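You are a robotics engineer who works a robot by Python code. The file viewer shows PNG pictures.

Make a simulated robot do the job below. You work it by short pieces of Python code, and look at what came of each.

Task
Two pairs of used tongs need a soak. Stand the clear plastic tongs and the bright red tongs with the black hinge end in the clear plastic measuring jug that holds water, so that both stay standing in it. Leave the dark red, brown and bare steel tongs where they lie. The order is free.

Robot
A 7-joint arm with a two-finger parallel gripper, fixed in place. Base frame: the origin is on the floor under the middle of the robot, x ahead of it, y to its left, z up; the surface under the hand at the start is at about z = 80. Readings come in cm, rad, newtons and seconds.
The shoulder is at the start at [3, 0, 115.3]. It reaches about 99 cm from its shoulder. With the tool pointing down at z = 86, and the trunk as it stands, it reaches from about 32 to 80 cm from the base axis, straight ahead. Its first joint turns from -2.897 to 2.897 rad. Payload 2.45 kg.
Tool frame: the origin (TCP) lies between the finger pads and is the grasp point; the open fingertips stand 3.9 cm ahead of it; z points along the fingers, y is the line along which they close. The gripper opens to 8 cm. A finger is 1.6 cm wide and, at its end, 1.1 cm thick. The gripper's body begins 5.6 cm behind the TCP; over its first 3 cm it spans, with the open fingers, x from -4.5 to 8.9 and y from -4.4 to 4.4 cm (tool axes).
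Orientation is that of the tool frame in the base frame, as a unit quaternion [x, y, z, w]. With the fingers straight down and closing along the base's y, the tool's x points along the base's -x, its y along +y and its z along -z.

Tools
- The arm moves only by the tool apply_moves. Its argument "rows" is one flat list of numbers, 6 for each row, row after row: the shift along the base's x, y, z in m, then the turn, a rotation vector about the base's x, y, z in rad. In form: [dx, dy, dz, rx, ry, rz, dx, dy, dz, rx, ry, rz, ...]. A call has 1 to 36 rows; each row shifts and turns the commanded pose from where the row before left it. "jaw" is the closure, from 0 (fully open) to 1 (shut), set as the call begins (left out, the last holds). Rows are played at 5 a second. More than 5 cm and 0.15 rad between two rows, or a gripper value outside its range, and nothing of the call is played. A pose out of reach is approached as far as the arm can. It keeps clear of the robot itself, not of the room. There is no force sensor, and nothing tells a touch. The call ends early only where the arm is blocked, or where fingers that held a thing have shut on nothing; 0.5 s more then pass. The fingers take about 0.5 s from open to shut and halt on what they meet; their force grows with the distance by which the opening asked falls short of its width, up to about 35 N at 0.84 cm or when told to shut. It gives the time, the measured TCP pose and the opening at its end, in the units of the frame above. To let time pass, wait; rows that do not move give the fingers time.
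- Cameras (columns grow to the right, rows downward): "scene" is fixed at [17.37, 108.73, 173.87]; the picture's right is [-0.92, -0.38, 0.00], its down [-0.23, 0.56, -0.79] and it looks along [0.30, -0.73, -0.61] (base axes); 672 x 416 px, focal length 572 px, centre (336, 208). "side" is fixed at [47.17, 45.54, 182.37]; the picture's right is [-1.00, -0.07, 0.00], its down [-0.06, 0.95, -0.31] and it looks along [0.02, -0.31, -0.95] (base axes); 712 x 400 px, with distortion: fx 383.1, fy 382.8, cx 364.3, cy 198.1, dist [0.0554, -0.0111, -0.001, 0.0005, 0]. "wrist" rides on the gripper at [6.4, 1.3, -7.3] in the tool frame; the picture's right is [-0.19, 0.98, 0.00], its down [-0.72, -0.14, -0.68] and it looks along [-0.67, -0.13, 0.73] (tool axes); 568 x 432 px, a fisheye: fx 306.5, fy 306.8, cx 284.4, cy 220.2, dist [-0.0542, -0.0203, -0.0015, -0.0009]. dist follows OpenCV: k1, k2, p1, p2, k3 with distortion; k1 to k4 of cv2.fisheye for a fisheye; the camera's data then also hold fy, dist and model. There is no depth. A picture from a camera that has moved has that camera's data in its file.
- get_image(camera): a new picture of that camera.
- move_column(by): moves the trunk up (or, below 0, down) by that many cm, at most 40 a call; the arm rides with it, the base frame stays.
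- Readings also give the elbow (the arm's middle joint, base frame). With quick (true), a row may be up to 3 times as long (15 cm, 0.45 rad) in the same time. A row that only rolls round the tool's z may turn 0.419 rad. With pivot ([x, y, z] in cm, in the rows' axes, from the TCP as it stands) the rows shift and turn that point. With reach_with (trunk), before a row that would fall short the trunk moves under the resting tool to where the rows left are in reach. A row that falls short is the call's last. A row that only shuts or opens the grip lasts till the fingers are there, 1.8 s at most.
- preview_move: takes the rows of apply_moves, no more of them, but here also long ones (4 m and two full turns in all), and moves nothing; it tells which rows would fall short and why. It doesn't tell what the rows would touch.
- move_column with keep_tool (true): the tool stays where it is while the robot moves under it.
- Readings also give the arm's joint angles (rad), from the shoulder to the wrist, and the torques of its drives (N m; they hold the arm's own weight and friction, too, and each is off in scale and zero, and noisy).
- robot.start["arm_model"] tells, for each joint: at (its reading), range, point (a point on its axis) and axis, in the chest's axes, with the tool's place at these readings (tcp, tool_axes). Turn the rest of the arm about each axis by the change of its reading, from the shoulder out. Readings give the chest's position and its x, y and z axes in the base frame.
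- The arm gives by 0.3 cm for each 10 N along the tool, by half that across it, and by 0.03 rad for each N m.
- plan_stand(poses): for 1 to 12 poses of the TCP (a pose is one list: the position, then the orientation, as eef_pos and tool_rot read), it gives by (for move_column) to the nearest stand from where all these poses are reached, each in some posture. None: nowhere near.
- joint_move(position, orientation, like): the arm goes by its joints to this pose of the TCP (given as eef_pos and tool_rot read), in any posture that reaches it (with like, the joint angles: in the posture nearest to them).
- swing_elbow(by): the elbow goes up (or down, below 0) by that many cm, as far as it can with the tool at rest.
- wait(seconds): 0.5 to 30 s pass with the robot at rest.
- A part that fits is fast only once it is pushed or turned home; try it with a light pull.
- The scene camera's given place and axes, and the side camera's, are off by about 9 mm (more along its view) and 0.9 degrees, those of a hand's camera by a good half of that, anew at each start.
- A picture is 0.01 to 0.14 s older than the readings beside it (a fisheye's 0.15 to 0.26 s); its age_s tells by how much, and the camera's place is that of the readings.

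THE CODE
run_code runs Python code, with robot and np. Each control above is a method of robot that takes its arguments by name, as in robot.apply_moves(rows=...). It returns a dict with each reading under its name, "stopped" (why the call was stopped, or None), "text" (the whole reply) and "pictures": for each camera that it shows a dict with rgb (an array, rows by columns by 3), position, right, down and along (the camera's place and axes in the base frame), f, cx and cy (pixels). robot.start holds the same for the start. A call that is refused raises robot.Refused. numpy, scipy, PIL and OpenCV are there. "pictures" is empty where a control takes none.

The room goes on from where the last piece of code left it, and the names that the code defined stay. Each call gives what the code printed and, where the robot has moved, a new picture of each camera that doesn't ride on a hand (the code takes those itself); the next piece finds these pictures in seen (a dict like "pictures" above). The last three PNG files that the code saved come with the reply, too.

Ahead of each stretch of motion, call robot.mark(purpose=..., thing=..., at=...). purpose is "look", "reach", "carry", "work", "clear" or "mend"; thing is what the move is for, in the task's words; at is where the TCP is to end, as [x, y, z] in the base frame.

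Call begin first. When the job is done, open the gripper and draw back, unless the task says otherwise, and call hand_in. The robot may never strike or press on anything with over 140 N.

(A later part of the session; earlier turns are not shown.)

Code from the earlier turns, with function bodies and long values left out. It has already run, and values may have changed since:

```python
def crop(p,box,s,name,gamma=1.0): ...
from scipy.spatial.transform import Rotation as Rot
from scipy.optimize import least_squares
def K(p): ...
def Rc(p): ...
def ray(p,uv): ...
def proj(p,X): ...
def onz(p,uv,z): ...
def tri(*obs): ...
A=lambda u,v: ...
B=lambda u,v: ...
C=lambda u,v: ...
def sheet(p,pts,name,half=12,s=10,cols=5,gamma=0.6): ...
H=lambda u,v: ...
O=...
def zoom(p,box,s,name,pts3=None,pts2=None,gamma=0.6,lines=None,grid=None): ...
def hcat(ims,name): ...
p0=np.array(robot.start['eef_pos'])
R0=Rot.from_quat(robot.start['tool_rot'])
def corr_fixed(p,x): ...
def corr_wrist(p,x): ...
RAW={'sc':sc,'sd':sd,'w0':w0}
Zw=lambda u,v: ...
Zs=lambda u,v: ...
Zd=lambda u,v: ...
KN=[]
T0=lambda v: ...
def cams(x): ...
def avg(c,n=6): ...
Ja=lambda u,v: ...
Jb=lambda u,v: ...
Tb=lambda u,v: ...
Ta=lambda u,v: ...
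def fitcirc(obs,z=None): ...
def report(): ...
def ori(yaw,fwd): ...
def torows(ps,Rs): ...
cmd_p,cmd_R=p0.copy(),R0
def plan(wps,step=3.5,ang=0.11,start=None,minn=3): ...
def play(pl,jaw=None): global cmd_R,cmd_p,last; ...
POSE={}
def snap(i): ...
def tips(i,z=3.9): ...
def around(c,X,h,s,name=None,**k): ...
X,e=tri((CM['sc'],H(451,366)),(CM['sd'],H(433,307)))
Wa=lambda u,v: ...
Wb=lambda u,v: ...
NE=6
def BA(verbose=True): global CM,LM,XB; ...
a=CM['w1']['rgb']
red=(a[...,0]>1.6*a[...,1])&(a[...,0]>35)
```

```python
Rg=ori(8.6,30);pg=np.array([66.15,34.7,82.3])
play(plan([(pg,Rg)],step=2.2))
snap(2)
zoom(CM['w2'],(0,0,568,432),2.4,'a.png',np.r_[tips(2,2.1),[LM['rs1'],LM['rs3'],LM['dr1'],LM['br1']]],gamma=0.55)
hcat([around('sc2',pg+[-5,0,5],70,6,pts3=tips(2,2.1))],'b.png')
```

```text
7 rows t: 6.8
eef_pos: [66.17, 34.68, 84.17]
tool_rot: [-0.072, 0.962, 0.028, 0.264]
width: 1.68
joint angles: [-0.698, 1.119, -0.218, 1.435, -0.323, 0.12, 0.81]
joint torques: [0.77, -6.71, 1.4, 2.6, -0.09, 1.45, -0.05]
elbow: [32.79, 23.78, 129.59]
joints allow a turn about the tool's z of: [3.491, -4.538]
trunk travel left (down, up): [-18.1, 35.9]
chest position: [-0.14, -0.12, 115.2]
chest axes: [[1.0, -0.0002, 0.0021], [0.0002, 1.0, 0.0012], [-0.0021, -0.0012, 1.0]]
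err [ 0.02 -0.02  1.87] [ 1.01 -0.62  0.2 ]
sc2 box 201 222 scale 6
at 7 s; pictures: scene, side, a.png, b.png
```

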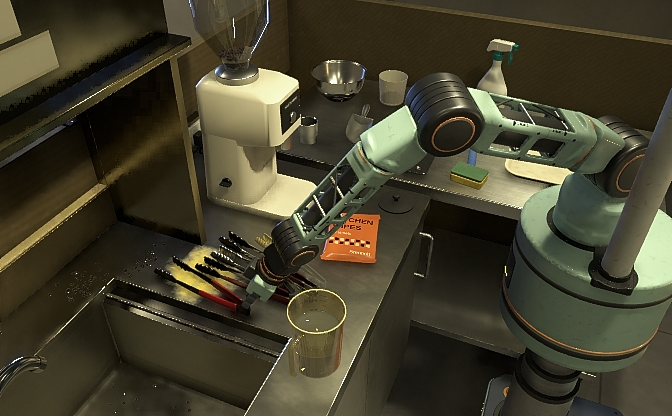

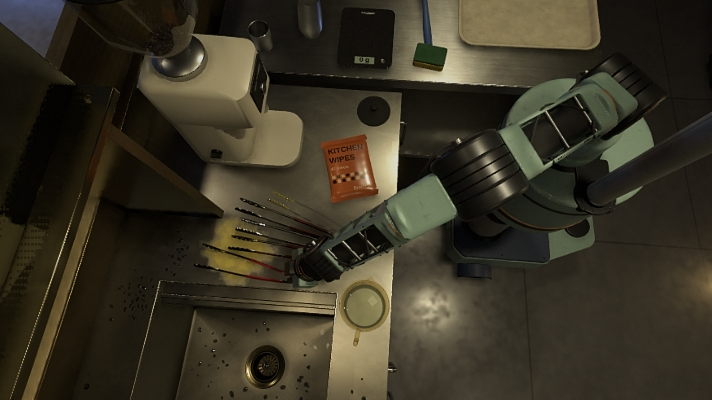

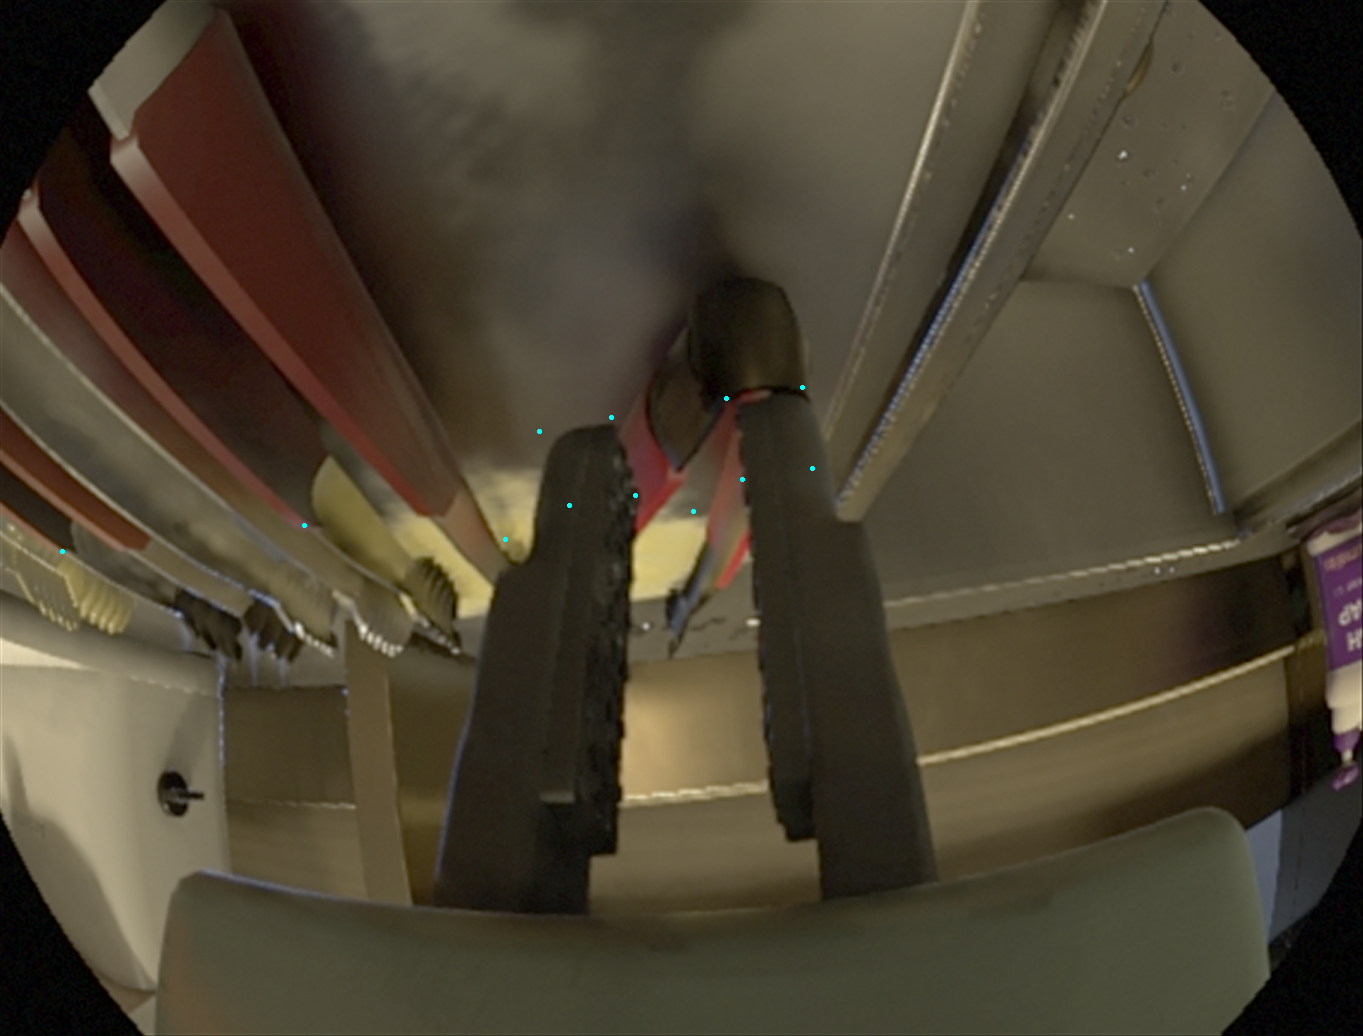

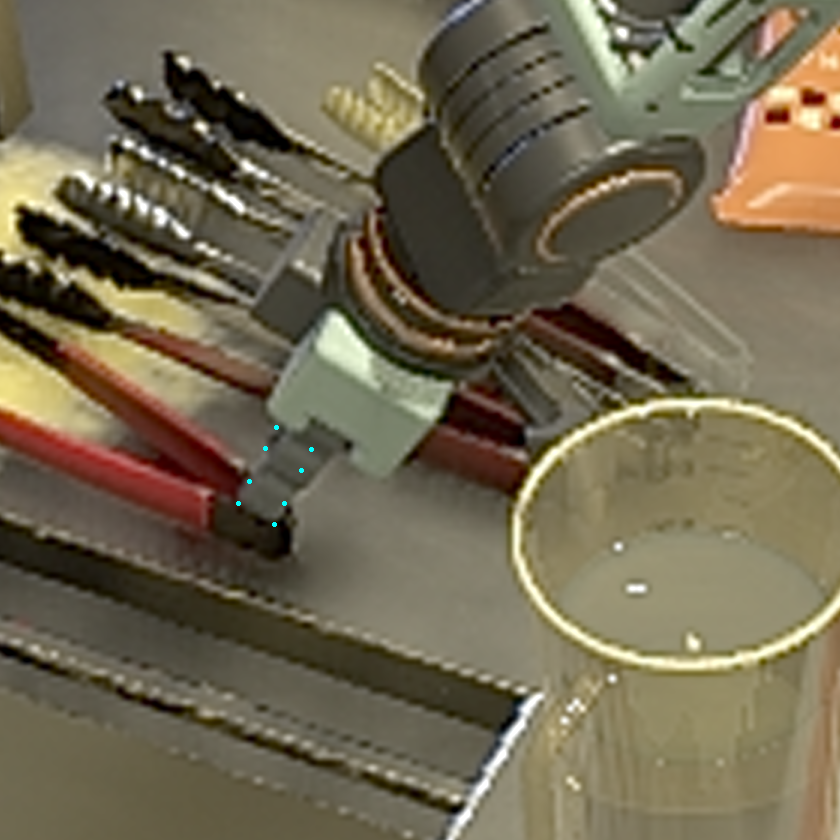

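```python
print(last['stopped'])
zoom(CM['sd2'],(185,200,325,305),9,'a.png')
zoom(CM['sc2'],(140,225,305,330),8,'b.png')
zoom(CM['w2'],(200,90,380,290),5.5,'c.png',gamma=0.4)
```

```text
None
at 7 s; pictures: a.png, b.png, c.png
```

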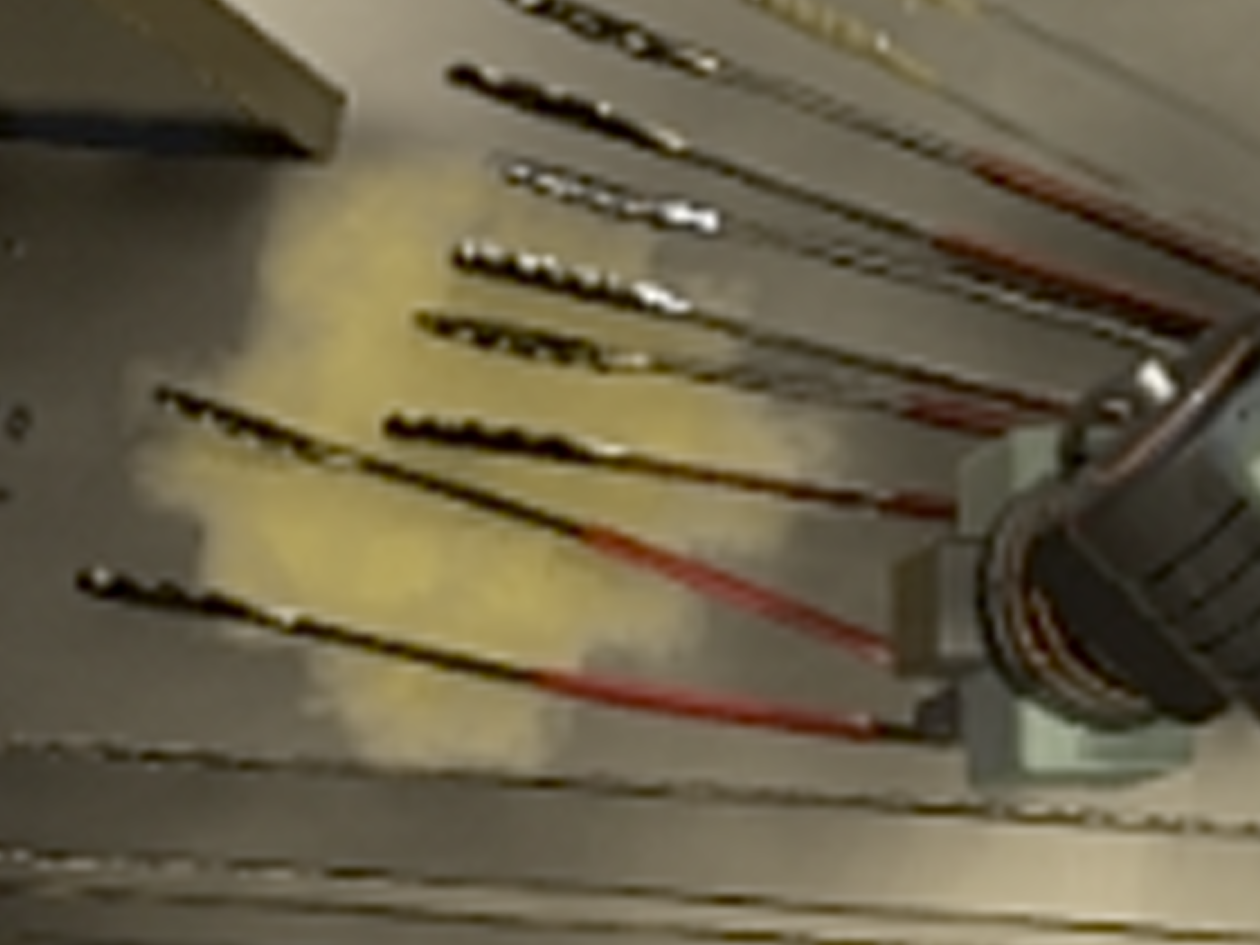

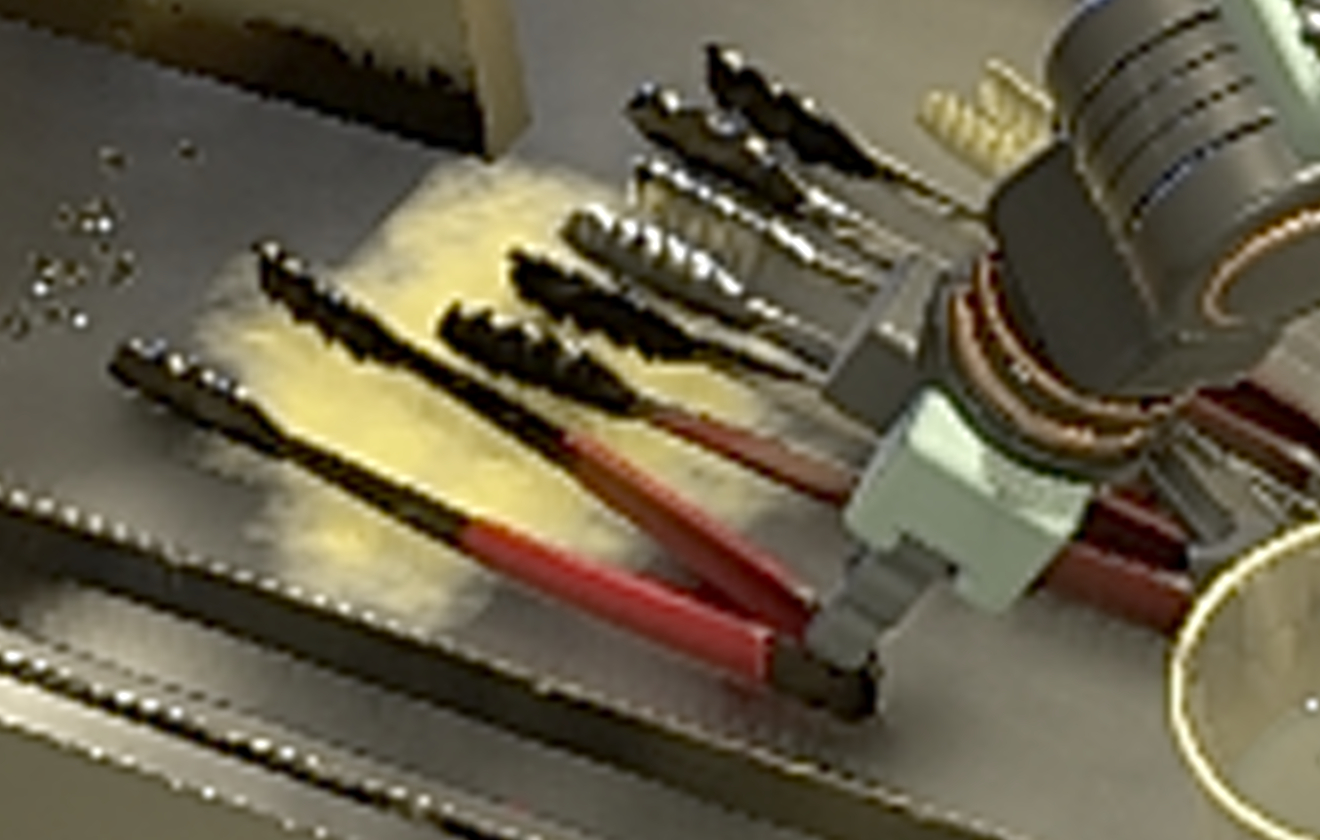

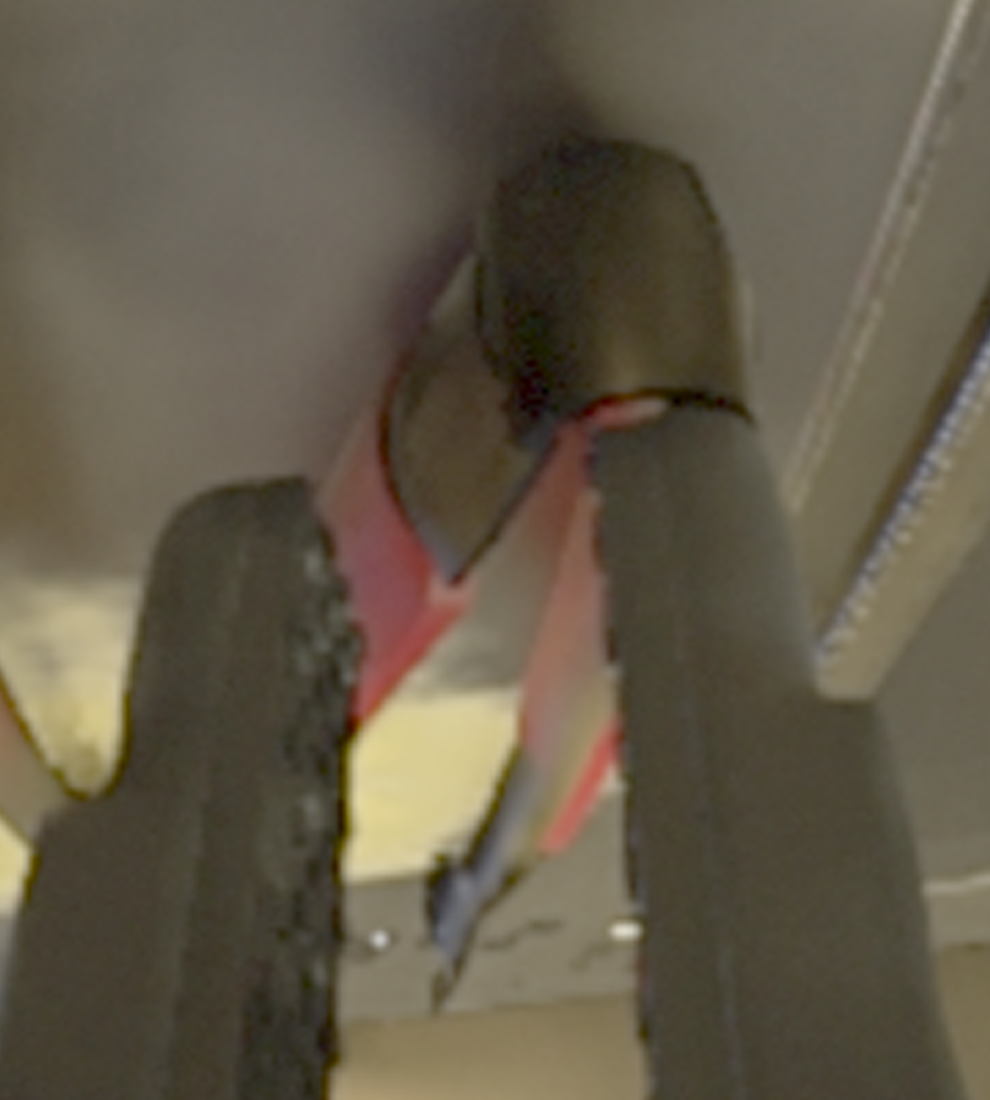

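```python
Ua=lambda u,v:(140+u/8,225+v/8);Ub=lambda u,v:(185+u/9,200+v/9)
N={}
for n,a,b in [('tipL',(108,368),(76,580)),('tipR',(257,255),(152,395)),('Ls',(473,522),(537,680)),('Le',(769,628),(876,727)),('Rs',(567,433),(585,537)),('Re',(812,600),(893,657))]:
    N[n],e=tri((CM['sc2'],Ua(*a)),(CM['sd2'],Ub(*b)));print(n,N[n],e)
d=N['Ls']-N['Le'];print(np.degrees(np.arctan2(d[1],d[0])))
```

```text
tipL [92.61 33.76 81.03] [0. 0.]
tipR [91.31 28.34 81.4 ] [0.09 0.09]
Ls [78.7  35.83 82.13] [0.01 0.01]
Le [68.88 36.53 82.64] [0.01 0.01]
Rs [78.12 31.78 82.11] [0.1 0.1]
Re [68.86 34.48 81.74] [0.01 0.01]
-4.107570518547813
at 7 s; pictures: none, as the robot has not moved
```

```python
Rg2=ori(-4.2,30);pg=np.array([73.45,36.33,82.3]);pre=pg+[0,0,4.7]
robot.mark(purpose='mend',thing='bright red tongs with the black hinge end',at=pre.tolist())
play(plan([(np.array([66.15,34.7,86.0]),Rg),(np.array([68,35.1,87.3]),ori(5.5,30)),(pre,Rg2)],step=2.0,ang=.08))
snap(3)
zoom(CM['w3'],(0,0,568,432),2.4,'a.png',np.r_[tips(3,2.1),[N['Ls'],N['Le'],N['Rs'],N['Re'],LM['dr1'],LM['br1']]],gamma=0.55)
hcat([around('sc3',pg+[0,0,3],70,6,pts3=np.r_[tips(3,2.1),[N['Ls'],N['Le'],N['Rs']]])],'b.png')
```

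```text
9 rows t: 9.1
eef_pos: [73.48, 36.36, 87.12]
tool_rot: [0.035, 0.966, -0.008, 0.257]
width: 1.99
joint angles: [-0.661, 1.229, -0.23, 1.047, -0.232, 0.475, 0.885]
joint torques: [-0.33, -30.69, -2.31, -8.42, -0.21, -0.42, 0.09]
elbow: [34.77, 23.5, 125.21]
joints allow a turn about the tool's z of: [2.793, -4.363]
trunk travel left (down, up): [-18.1, 35.9]
chest position: [0.06, -0.14, 115.29]
chest axes: [[1.0, -0.0002, -0.0003], [0.0002, 1.0, -0.0001], [0.0003, 0.0001, 1.0]]
err [0.03 0.03 0.12] [0.16 0.2  0.09]
sc3 box 146 218 scale 6
at 9 s; pictures: scene, side, a.png, b.png
```

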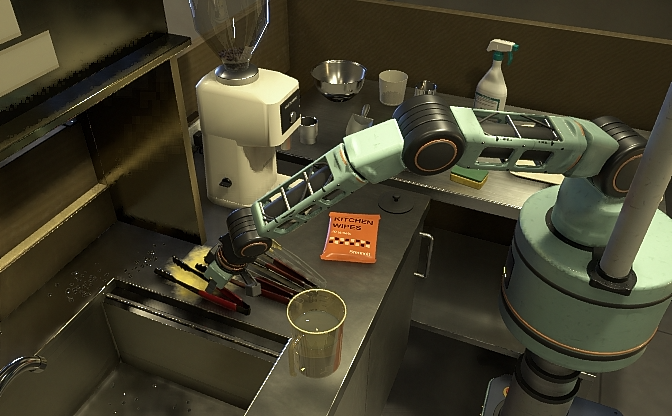

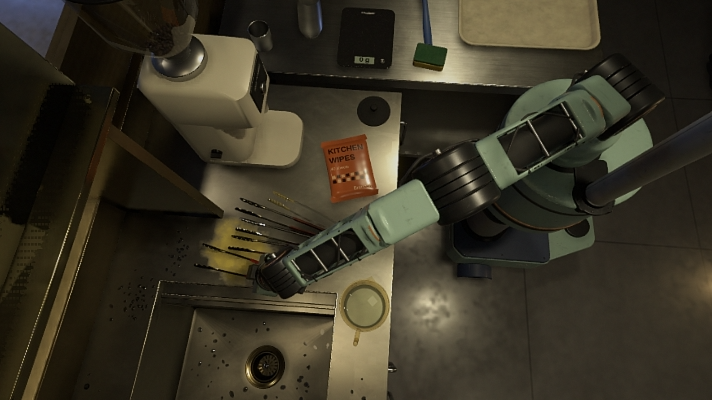

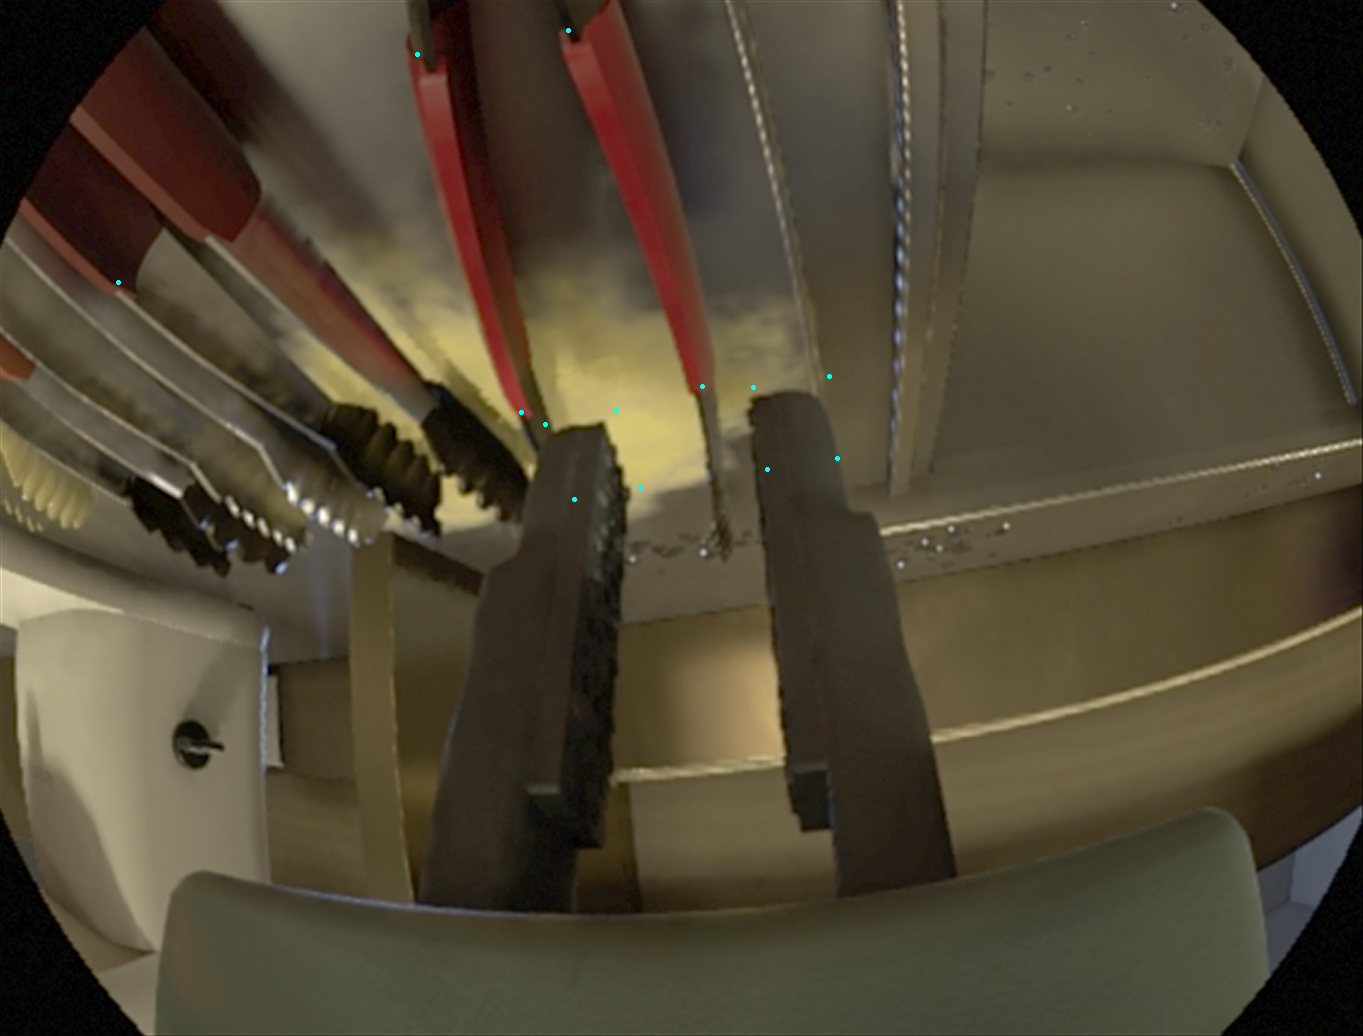

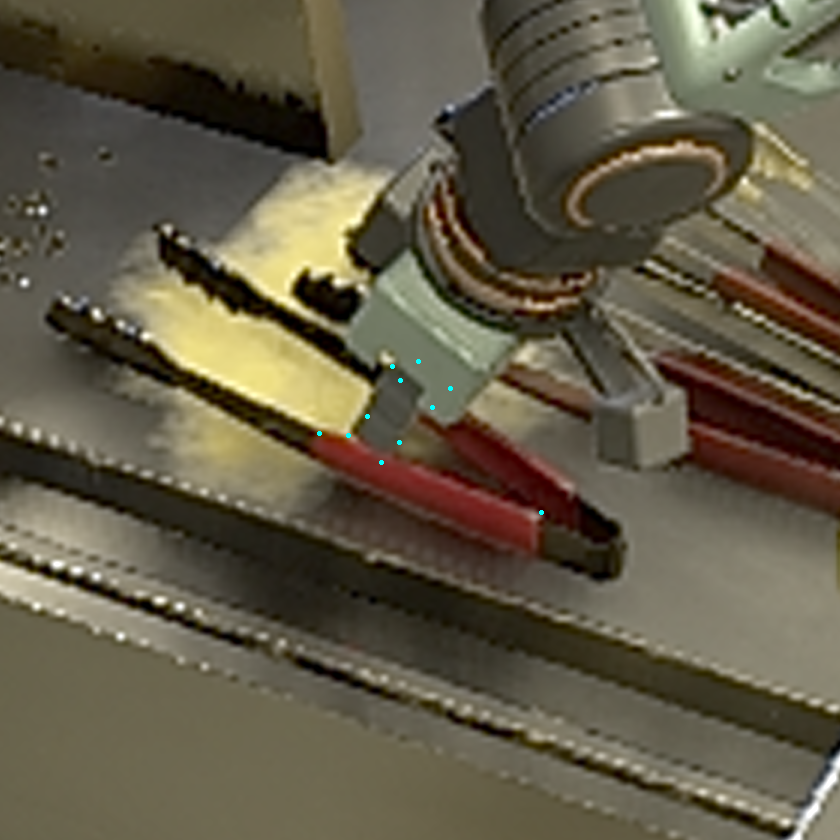

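```python
a=CM['w3']['rgb'];red=(a[...,0]>1.6*a[...,1])&(a[...,0]>25)
for v in (30,60,90,120,140,155):
    us=np.where(red[v,230:310])[0]+230
    print(v,onz(CM['w3'],(us.min()-.5,v),82.1),onz(CM['w3'],(us.max()+.5,v),81.2))
def moved(ref,box,cam='side'):
    b=robot.get_image(camera=cam)['pictures'][cam]['rgb'].astype(np.float32).mean(2);a=np.array(ref['rgb'],np.float32).mean(2)
    u0,v0,u1,v1=box;return float(np.corrcoef(a[v0:v1,u0:u1].ravel(),b[v0:v1,u0:u1].ravel())[0,1])
pg=np.array([73.45,36.33,82.3])
robot.mark(purpose='reach',thing='bright red tongs with the black hinge end',at=pg.tolist())
play(plan([(pg+[0,0,1.3],Rg2)],step=1.3))
c=moved(RAW['sd3'],(188,236,228,276));print('corr',c)
if c>0.95 and abs(last['eef_pos'][2]-cmd_p[2])<0.3:
    play(plan([(pg,Rg2)],step=1.0))
snap(4)
zoom(CM['w4'],(0,0,568,432),2.4,'a.png',np.r_[tips(4,2.1),[N['Ls'],N['Le'],N['Rs'],N['Re'],LM['dr1'],LM['br1']]],gamma=0.55)
hcat([around('sc4',pg+[0,0,3],70,6,pts3=np.r_[tips(4,2.1),[N['Ls'],N['Le'],N['Rs']]])],'b.png')
```

```text
30 [69.83 36.17 82.1 ] [70.82 36.89 81.2 ]
60 [71.24 36.1  82.1 ] [72.36 36.78 81.2 ]
90 [72.85 35.96 82.1 ] [74.17 36.63 81.2 ]
120 [74.85 35.8  82.1 ] [76.38 36.41 81.2 ]
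140 [76.5  35.71 82.1 ] [78.19 36.15 81.2 ]
155 [77.97 35.58 82.1 ] [79.82 35.97 81.2 ]
6 rows t: 10.9
eef_pos: [73.47, 36.38, 83.62]
tool_rot: [0.034, 0.966, -0.007, 0.257]
width: 1.99
joint angles: [-0.663, 1.295, -0.241, 1.011, -0.23, 0.449, 0.902]
joint torques: [-0.76, -32.09, -2.66, -8.26, -0.27, -0.45, 0.17]
elbow: [35.14, 23.92, 122.57]
joints allow a turn about the tool's z of: [2.793, -4.363]
trunk travel left (down, up): [-18.1, 35.9]
chest position: [0.07, -0.13, 115.29]
chest axes: [[1.0, -0.0002, -0.0003], [0.0002, 1.0, -0.0002], [0.0003, 0.0002, 1.0]]
err [0.02 0.05 0.02] [0.24 0.19 0.23]
corr 0.9985414618416206
4 rows t: 12.1
eef_pos: [73.49, 36.51, 82.23]
tool_rot: [0.034, 0.966, -0.007, 0.257]
width: 1.99
joint angles: [-0.665, 1.321, -0.244, 0.993, -0.229, 0.44, 0.909]
joint torques: [-0.58, -31.08, -2.9, -7.88, -0.26, -0.45, 0.08]
elbow: [35.27, 24.11, 121.81]
joints allow a turn about the tool's z of: [2.793, -4.363]
trunk travel left (down, up): [-18.1, 35.9]
chest position: [0.07, -0.12, 115.29]
chest axes: [[1.0, -0.0002, -0.0003], [0.0002, 1.0, -0.0002], [0.0003, 0.0002, 1.0]]
err [ 0.04  0.18 -0.07] [0.24 0.19 0.23]
sc4 box 146 218 scale 6
at 12 s; pictures: scene, side, a.png, b.png
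```

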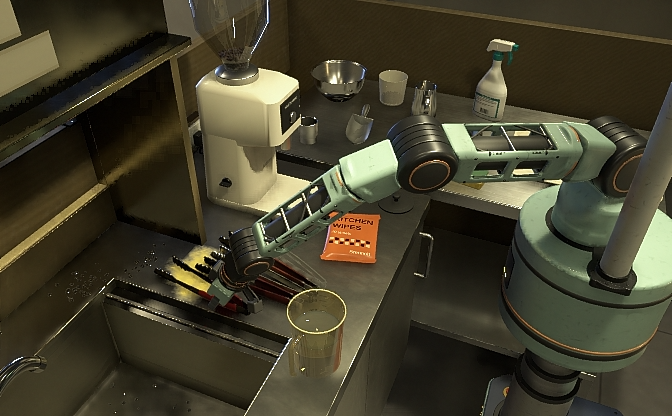

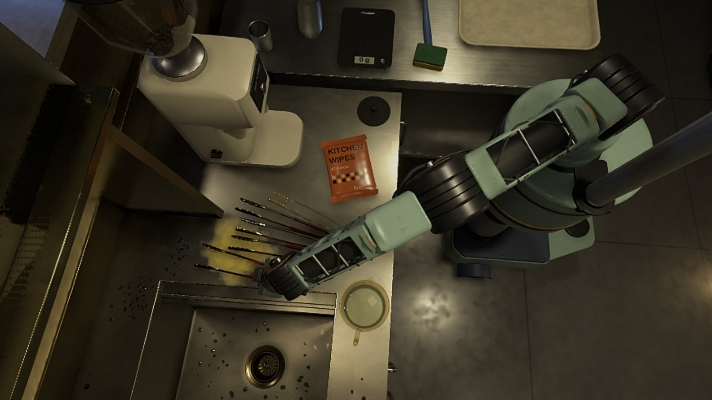

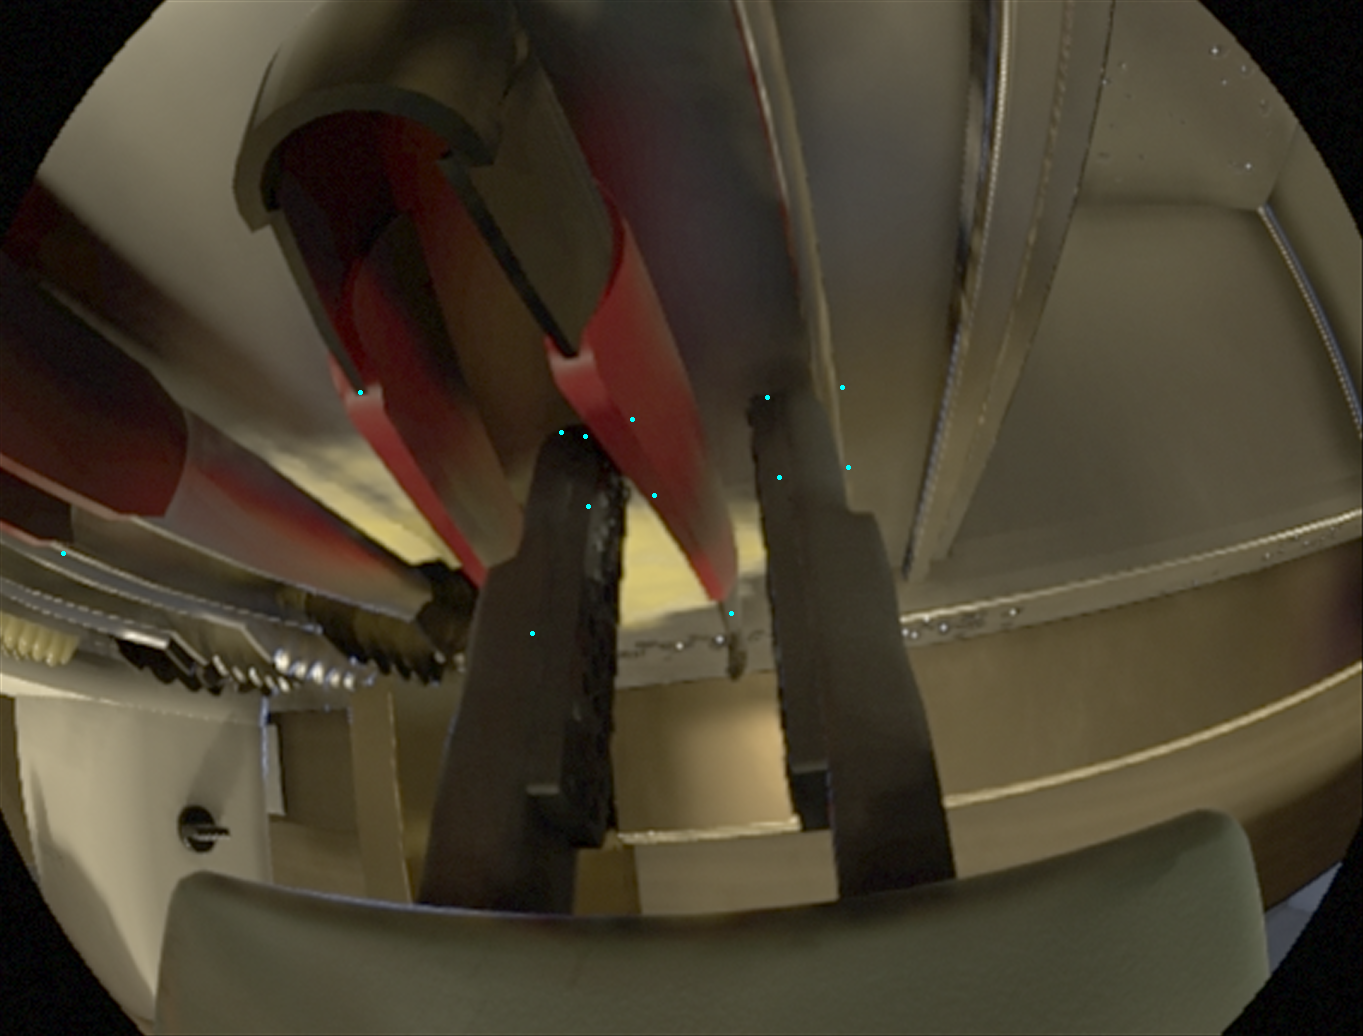

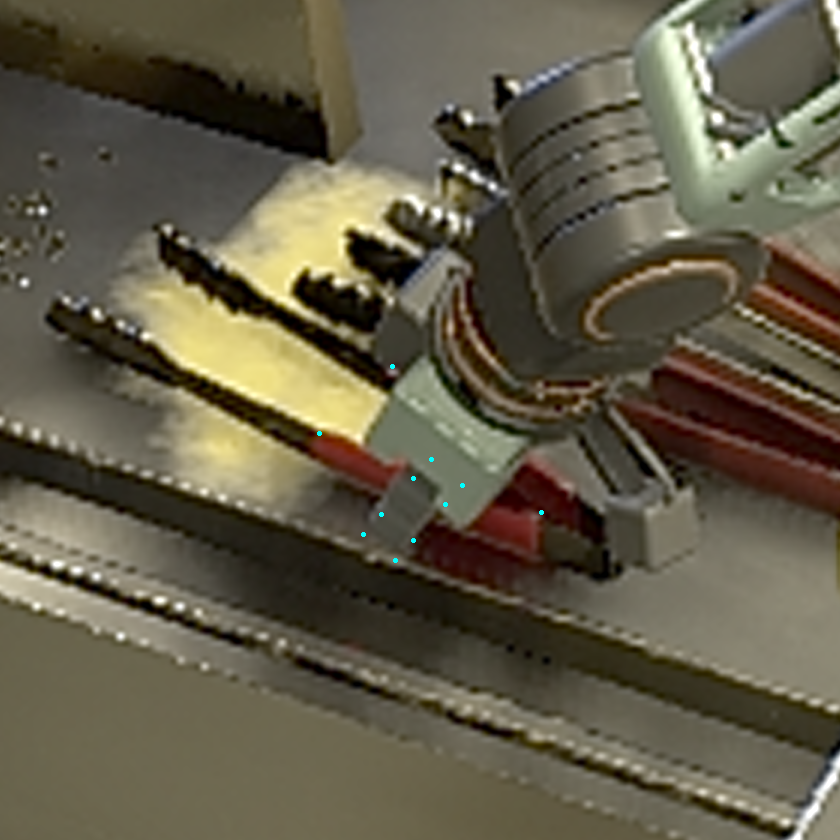

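```python
def grip(j):
    global last
    last=robot.apply_moves(rows=[0.]*6,jaw=j);print(last['text'])
grip(1.0)
r=robot.get_image(camera='wrist');print(r.keys(),r['text'])
c=RAW['w0'];RTC=R0.inv()*Rot.from_matrix(Rc(c));PTC=R0.inv().apply(c['position']-p0)
def snap(i):
    RAW[f'w{i}']=avg('wrist',4);RAW[f'sc{i}']=avg('scene',4);RAW[f'sd{i}']=avg('side',4)
    c=RAW[f'w{i}'];R=Rot.from_matrix(Rc(c))*RTC.inv();p=c['position']-R.apply(PTC)
    POSE[i]=(p,R,last['width']);print('pose at picture',p)
    CM.update(cams(XB))
snap(5)
zoom(CM['w5'],(0,0,568,432),2,'a.png',np.r_[tips(5,1.7)],gamma=0.55)
```

```text
t: 12.8
eef_pos: [73.39, 36.3, 82.15]
tool_rot: [0.034, 0.966, -0.007, 0.256]
width: 0.5
joint angles: [-0.661, 1.323, -0.241, 0.99, -0.227, 0.442, 0.906]
joint torques: [0.67, -31.94, -2.61, -9.17, -0.17, -0.38, 0.06]
elbow: [35.5, 24.11, 121.63]
joints allow a turn about the tool's z of: [2.793, -4.363]
trunk travel left (down, up): [-18.1, 35.9]
chest position: [0.08, -0.13, 115.28]
chest axes: [[1.0, -0.0002, -0.0004], [0.0002, 1.0, -0.0002], [0.0004, 0.0002, 1.0]]
dict_keys(['stopped', 'text', 'taken', 'pictures']) taken
pose at picture [73.37 36.23 82.22]
at 13 s; pictures: scene, side, a.png
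```

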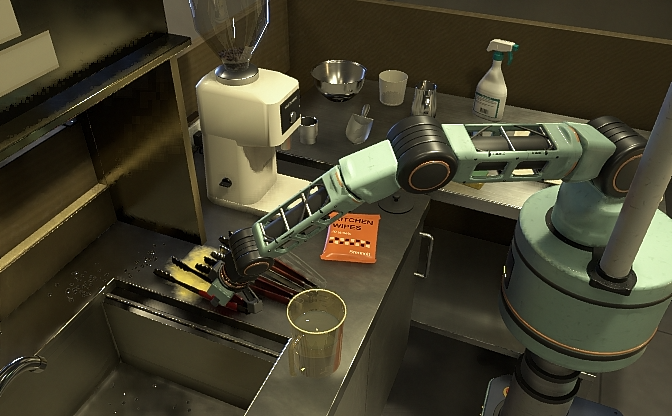

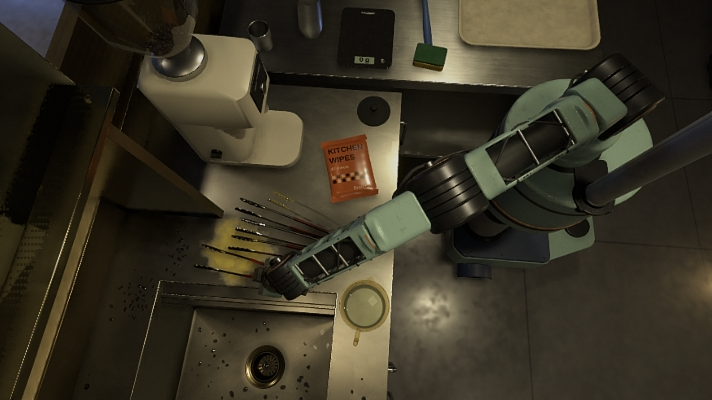

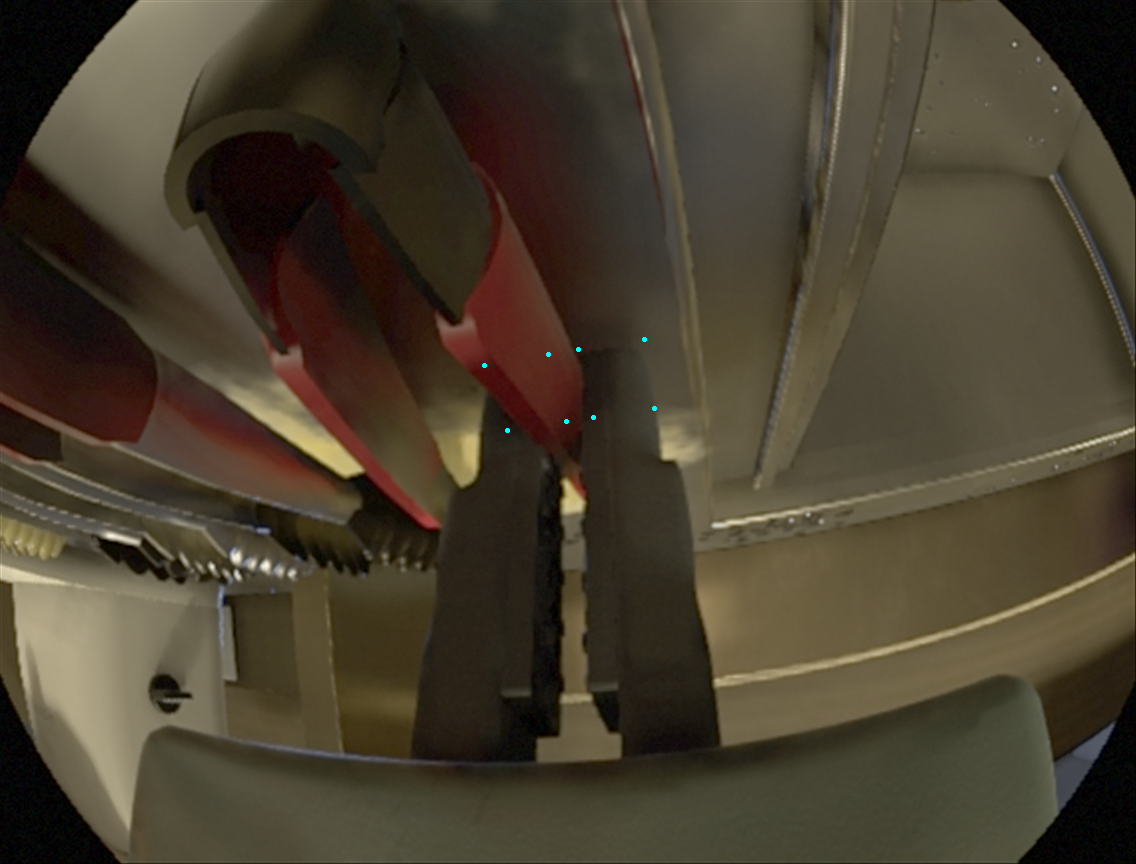

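```python
def body(tipA,tipB,hinge,pose):
    # tongs frame in tool axes: origin between the tips, x toward the tips, z the upper side
    p,R=pose[:2];m=(np.array(tipA)+tipB)/2;x=m-hinge;L=np.linalg.norm(x);x/=L
    y=np.array(tipA)-tipB;y=y-x*(x@y);w=np.linalg.norm(y);y/=w
    return dict(p=R.inv().apply(m-p),R=R.inv()*Rot.from_matrix(np.c_[x,y,np.cross(x,y)]),L=L,w=w)
def tool_for(b,tip,psi,lean):
    Rb=Rot.from_euler('z',psi-180,degrees=True)*Rot.from_euler('y',90-lean,degrees=True)
    R=Rb*b['R'].inv();return np.array(tip)-R.apply(b['p']),R
def bpts(b,pose,pts): return pose[0]+pose[1].apply(b['p']+b['R'].apply(pts))
BR=body([92.6,33.9,81.1],np.array([91.5,28.45,81.1]),np.array([65.8,35.9,80.9]),POSE[5]);print(BR['L'],BR['w'],BR['p'])
J=np.array([47.87,41.32,80.0]);PSI=165
U=np.array([np.cos(np.radians(PSI)),np.sin(np.radians(PSI)),0]);Z=np.array([0,0,1.]);V=np.cross(Z,U)
above=tool_for(BR,J-0.8*U+17*Z,PSI,18)
mid=tool_for(BR,[68,37,101.5],167,48)
pl=plan([(cmd_p+[-0.3,0,5],cmd_R),mid,above],step=3.6,ang=.10)
for p,R in zip(*pl): print(p,bpts(BR,(p,R),[0,0,0]))
print(robot.preview_move(rows=torows(*pl))['text'])
robot.mark(purpose='carry',thing='bright red tongs with the black hinge end',at=tool_for(BR,J-2*U+.4*Z,PSI,22)[0].tolist())
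play(pl)
snap(6)
def outline(b,pose): return bpts(b,pose,[[0,b['w']/2,0],[0,-b['w']/2,0],[-b['L'],0,0]])
def circ(c,r,z): t=np.linspace(0,2*np.pi,60);return np.c_[c[0]+r*np.cos(t),c[1]+r*np.sin(t),np.full(60,z)]
JL=[circ(J,5.39,94.26),circ(J,4.6,80)]
zoom(CM['w6'],(0,0,568,432),2.2,'a.png',outline(BR,POSE[6]),gamma=0.55,lines=JL)
hcat([around('sc6',J+20*Z,100,4,pts3=outline(BR,POSE[6])),around('sd6',J+20*Z,50,8,pts3=outline(BR,POSE[6]))],'b.png')
```

```text
26.672610014769834 5.55866748317383 [-15.97  -3.7   10.36]
[73.45 36.33 82.3 ] [92.13 31.25 81.31]
[73.43 36.33 83.47] [92.11 31.25 82.48]
[73.29 36.33 85.79] [91.97 31.25 84.81]
[72.86 36.37 89.26] [91.54 31.28 88.18]
[72.01 36.59 92.64] [90.64 31.48 91.03]
[70.84 36.94 95.92] [89.37 31.79 93.47]
[69.44 37.37 99.1 ] [87.79 32.19 95.59]
[ 67.86  37.87 102.18] [85.92 32.67 97.44]
[ 66.1   38.44 105.14] [83.74 33.23 99.03]
[ 64.16  39.05 107.99] [ 81.22  33.87 100.38]
[ 62.01  39.72 110.66] [ 78.28  34.6  101.44]
[ 59.81  40.39 112.9 ] [ 75.09  35.38 102.08]
[ 57.62  41.03 114.52] [ 71.77  36.16 102.19]
[ 55.45  41.6  115.31] [ 68.35  36.93 101.61]
[ 53.34  42.11 115.45] [ 64.85  37.67 100.49]
[ 51.3   42.57 115.56] [61.32 38.43 99.49]
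[ 49.31  43.   115.64] [57.74 39.18 98.6 ]
[ 47.36  43.4  115.69] [54.13 39.95 97.85]
[ 45.91  43.68 115.71] [51.39 40.53 97.39]
[ 44.96  43.86 115.72] [49.56 40.92 97.12]
[ 44.48  43.95 115.72] [48.64 41.11 97.  ]
every row is in reach
20 rows t: 17.3
eef_pos: [44.49, 44.02, 115.65]
tool_rot: [0.091, 0.926, 0.092, -0.356]
width: 0.5
joint angles: [-0.466, 0.789, 0.288, 1.197, 0.435, 1.581, 0.819]
joint torques: [0.01, -26.47, 2.89, -9.28, 0.87, 0.62, 0.16]
elbow: [30.61, 14.98, 141.02]
joints allow a turn about the tool's z of: [2.443, -4.712]
trunk travel left (down, up): [-18.1, 35.9]
chest position: [0.06, -0.14, 115.28]
chest axes: [[1.0, -0.0002, -0.0003], [0.0002, 1.0, 0.0], [0.0003, 0.0, 1.0]]
err [ 0.01  0.07 -0.07] [ 0.24  0.   -0.33]
pose at picture [ 44.59  43.92 115.82]
sc6 box 216 187 scale 4
sd6 box 313 253 scale 8
at 17 s; pictures: scene, side, a.png, b.png
```

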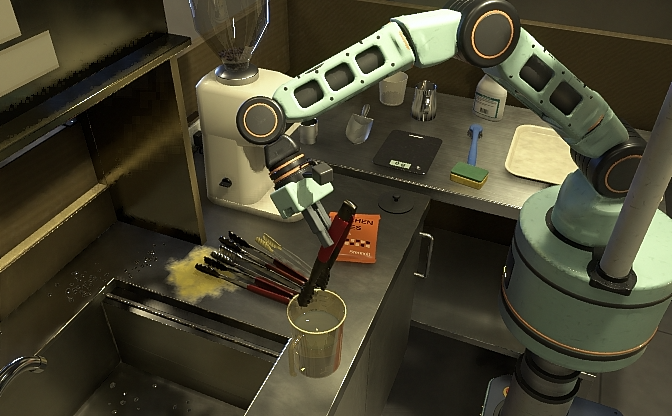

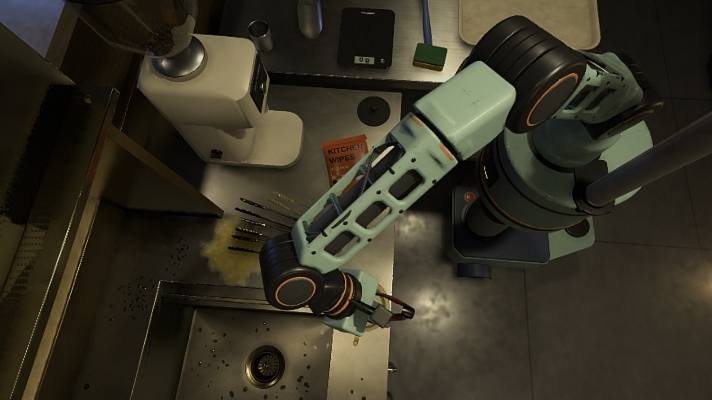

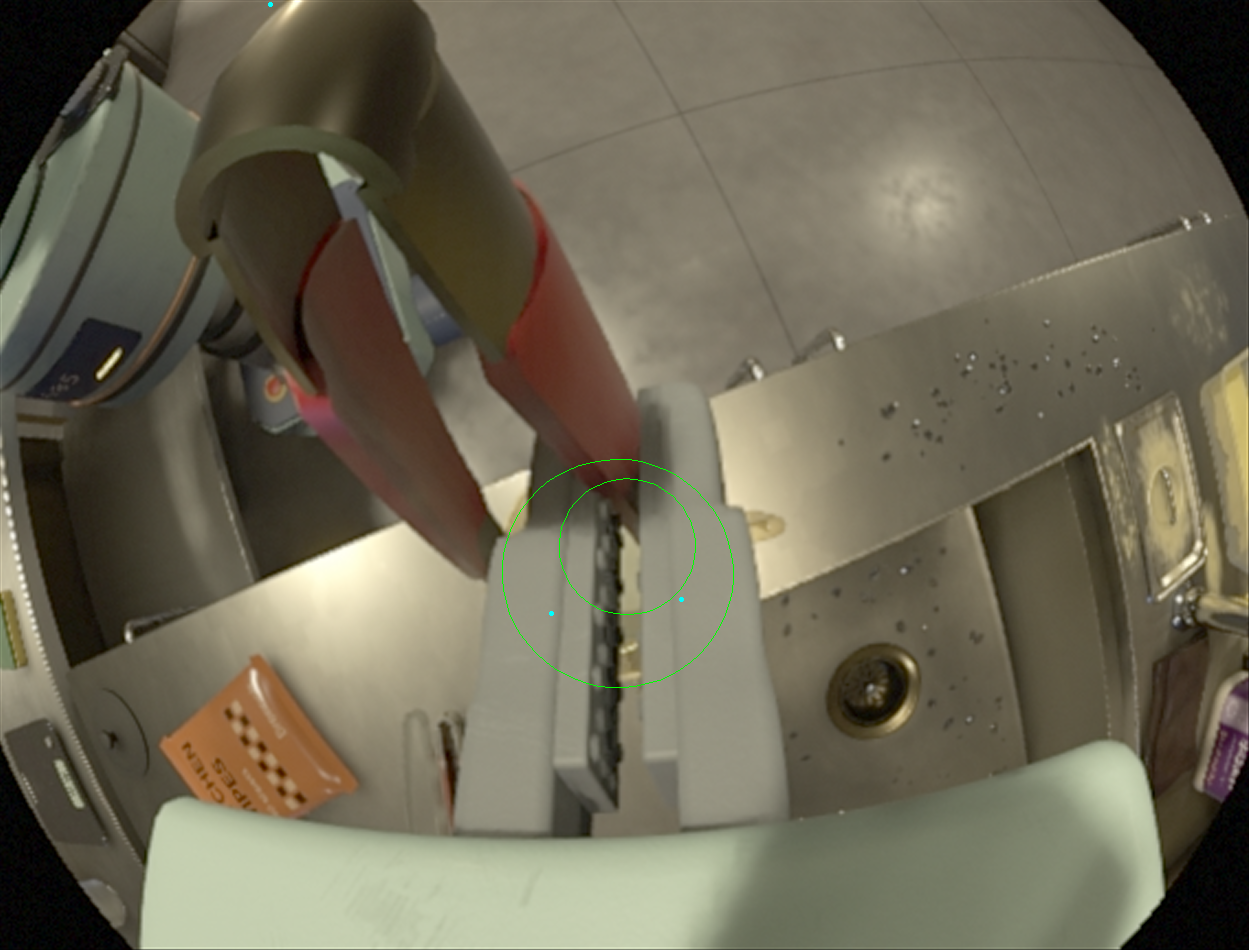

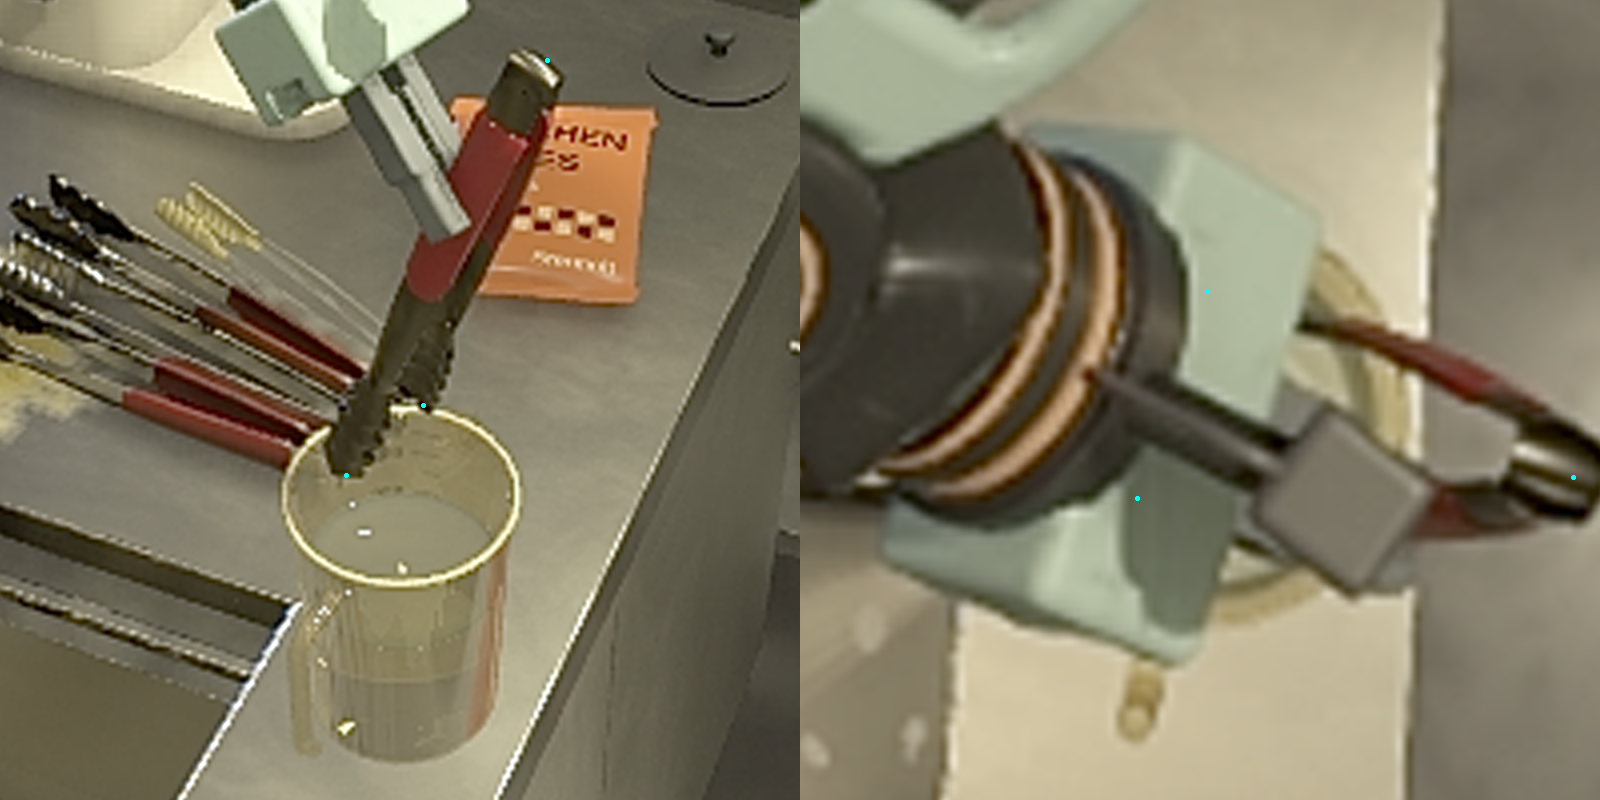

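```python
endR=tool_for(BR,J-1.9*U+.55*Z,PSI,20.5)
play(plan([tool_for(BR,J-1.6*U+8*Z,PSI,19),endR],step=2.2))
snap(7)
zoom(CM['w7'],(0,0,568,432),2.2,'a.png',outline(BR,POSE[7]),gamma=0.55,lines=JL)
hcat([around('sc7',J+12*Z,80,5,pts3=outline(BR,POSE[7])),around('sd7',J+20*Z,50,8,pts3=outline(BR,POSE[7]),lines=JL)],'b.png')
```

```text
11 rows t: 19.9
eef_pos: [44.58, 43.57, 99.13]
tool_rot: [0.089, 0.933, 0.088, -0.339]
width: 0.5
joint angles: [-0.476, 0.974, 0.258, 1.304, 0.391, 1.309, 0.67]
joint torques: [1.19, -28.03, 2.67, -7.83, 0.29, 0.4, 0.06]
elbow: [34.33, 17.01, 135.16]
joints allow a turn about the tool's z of: [2.618, -4.538]
trunk travel left (down, up): [-18.1, 35.9]
chest position: [0.05, -0.13, 115.28]
chest axes: [[1.0, -0.0002, -0.0002], [0.0002, 1.0, -0.0002], [0.0002, 0.0002, 1.0]]
err [-0.18 -0.31  0.08] [ 0.3   0.35 -0.05]
pose at picture [44.65 43.58 99.23]
sc7 box 236 238 scale 5
sd7 box 313 253 scale 8
at 20 s; pictures: scene, side, a.png, b.png
```

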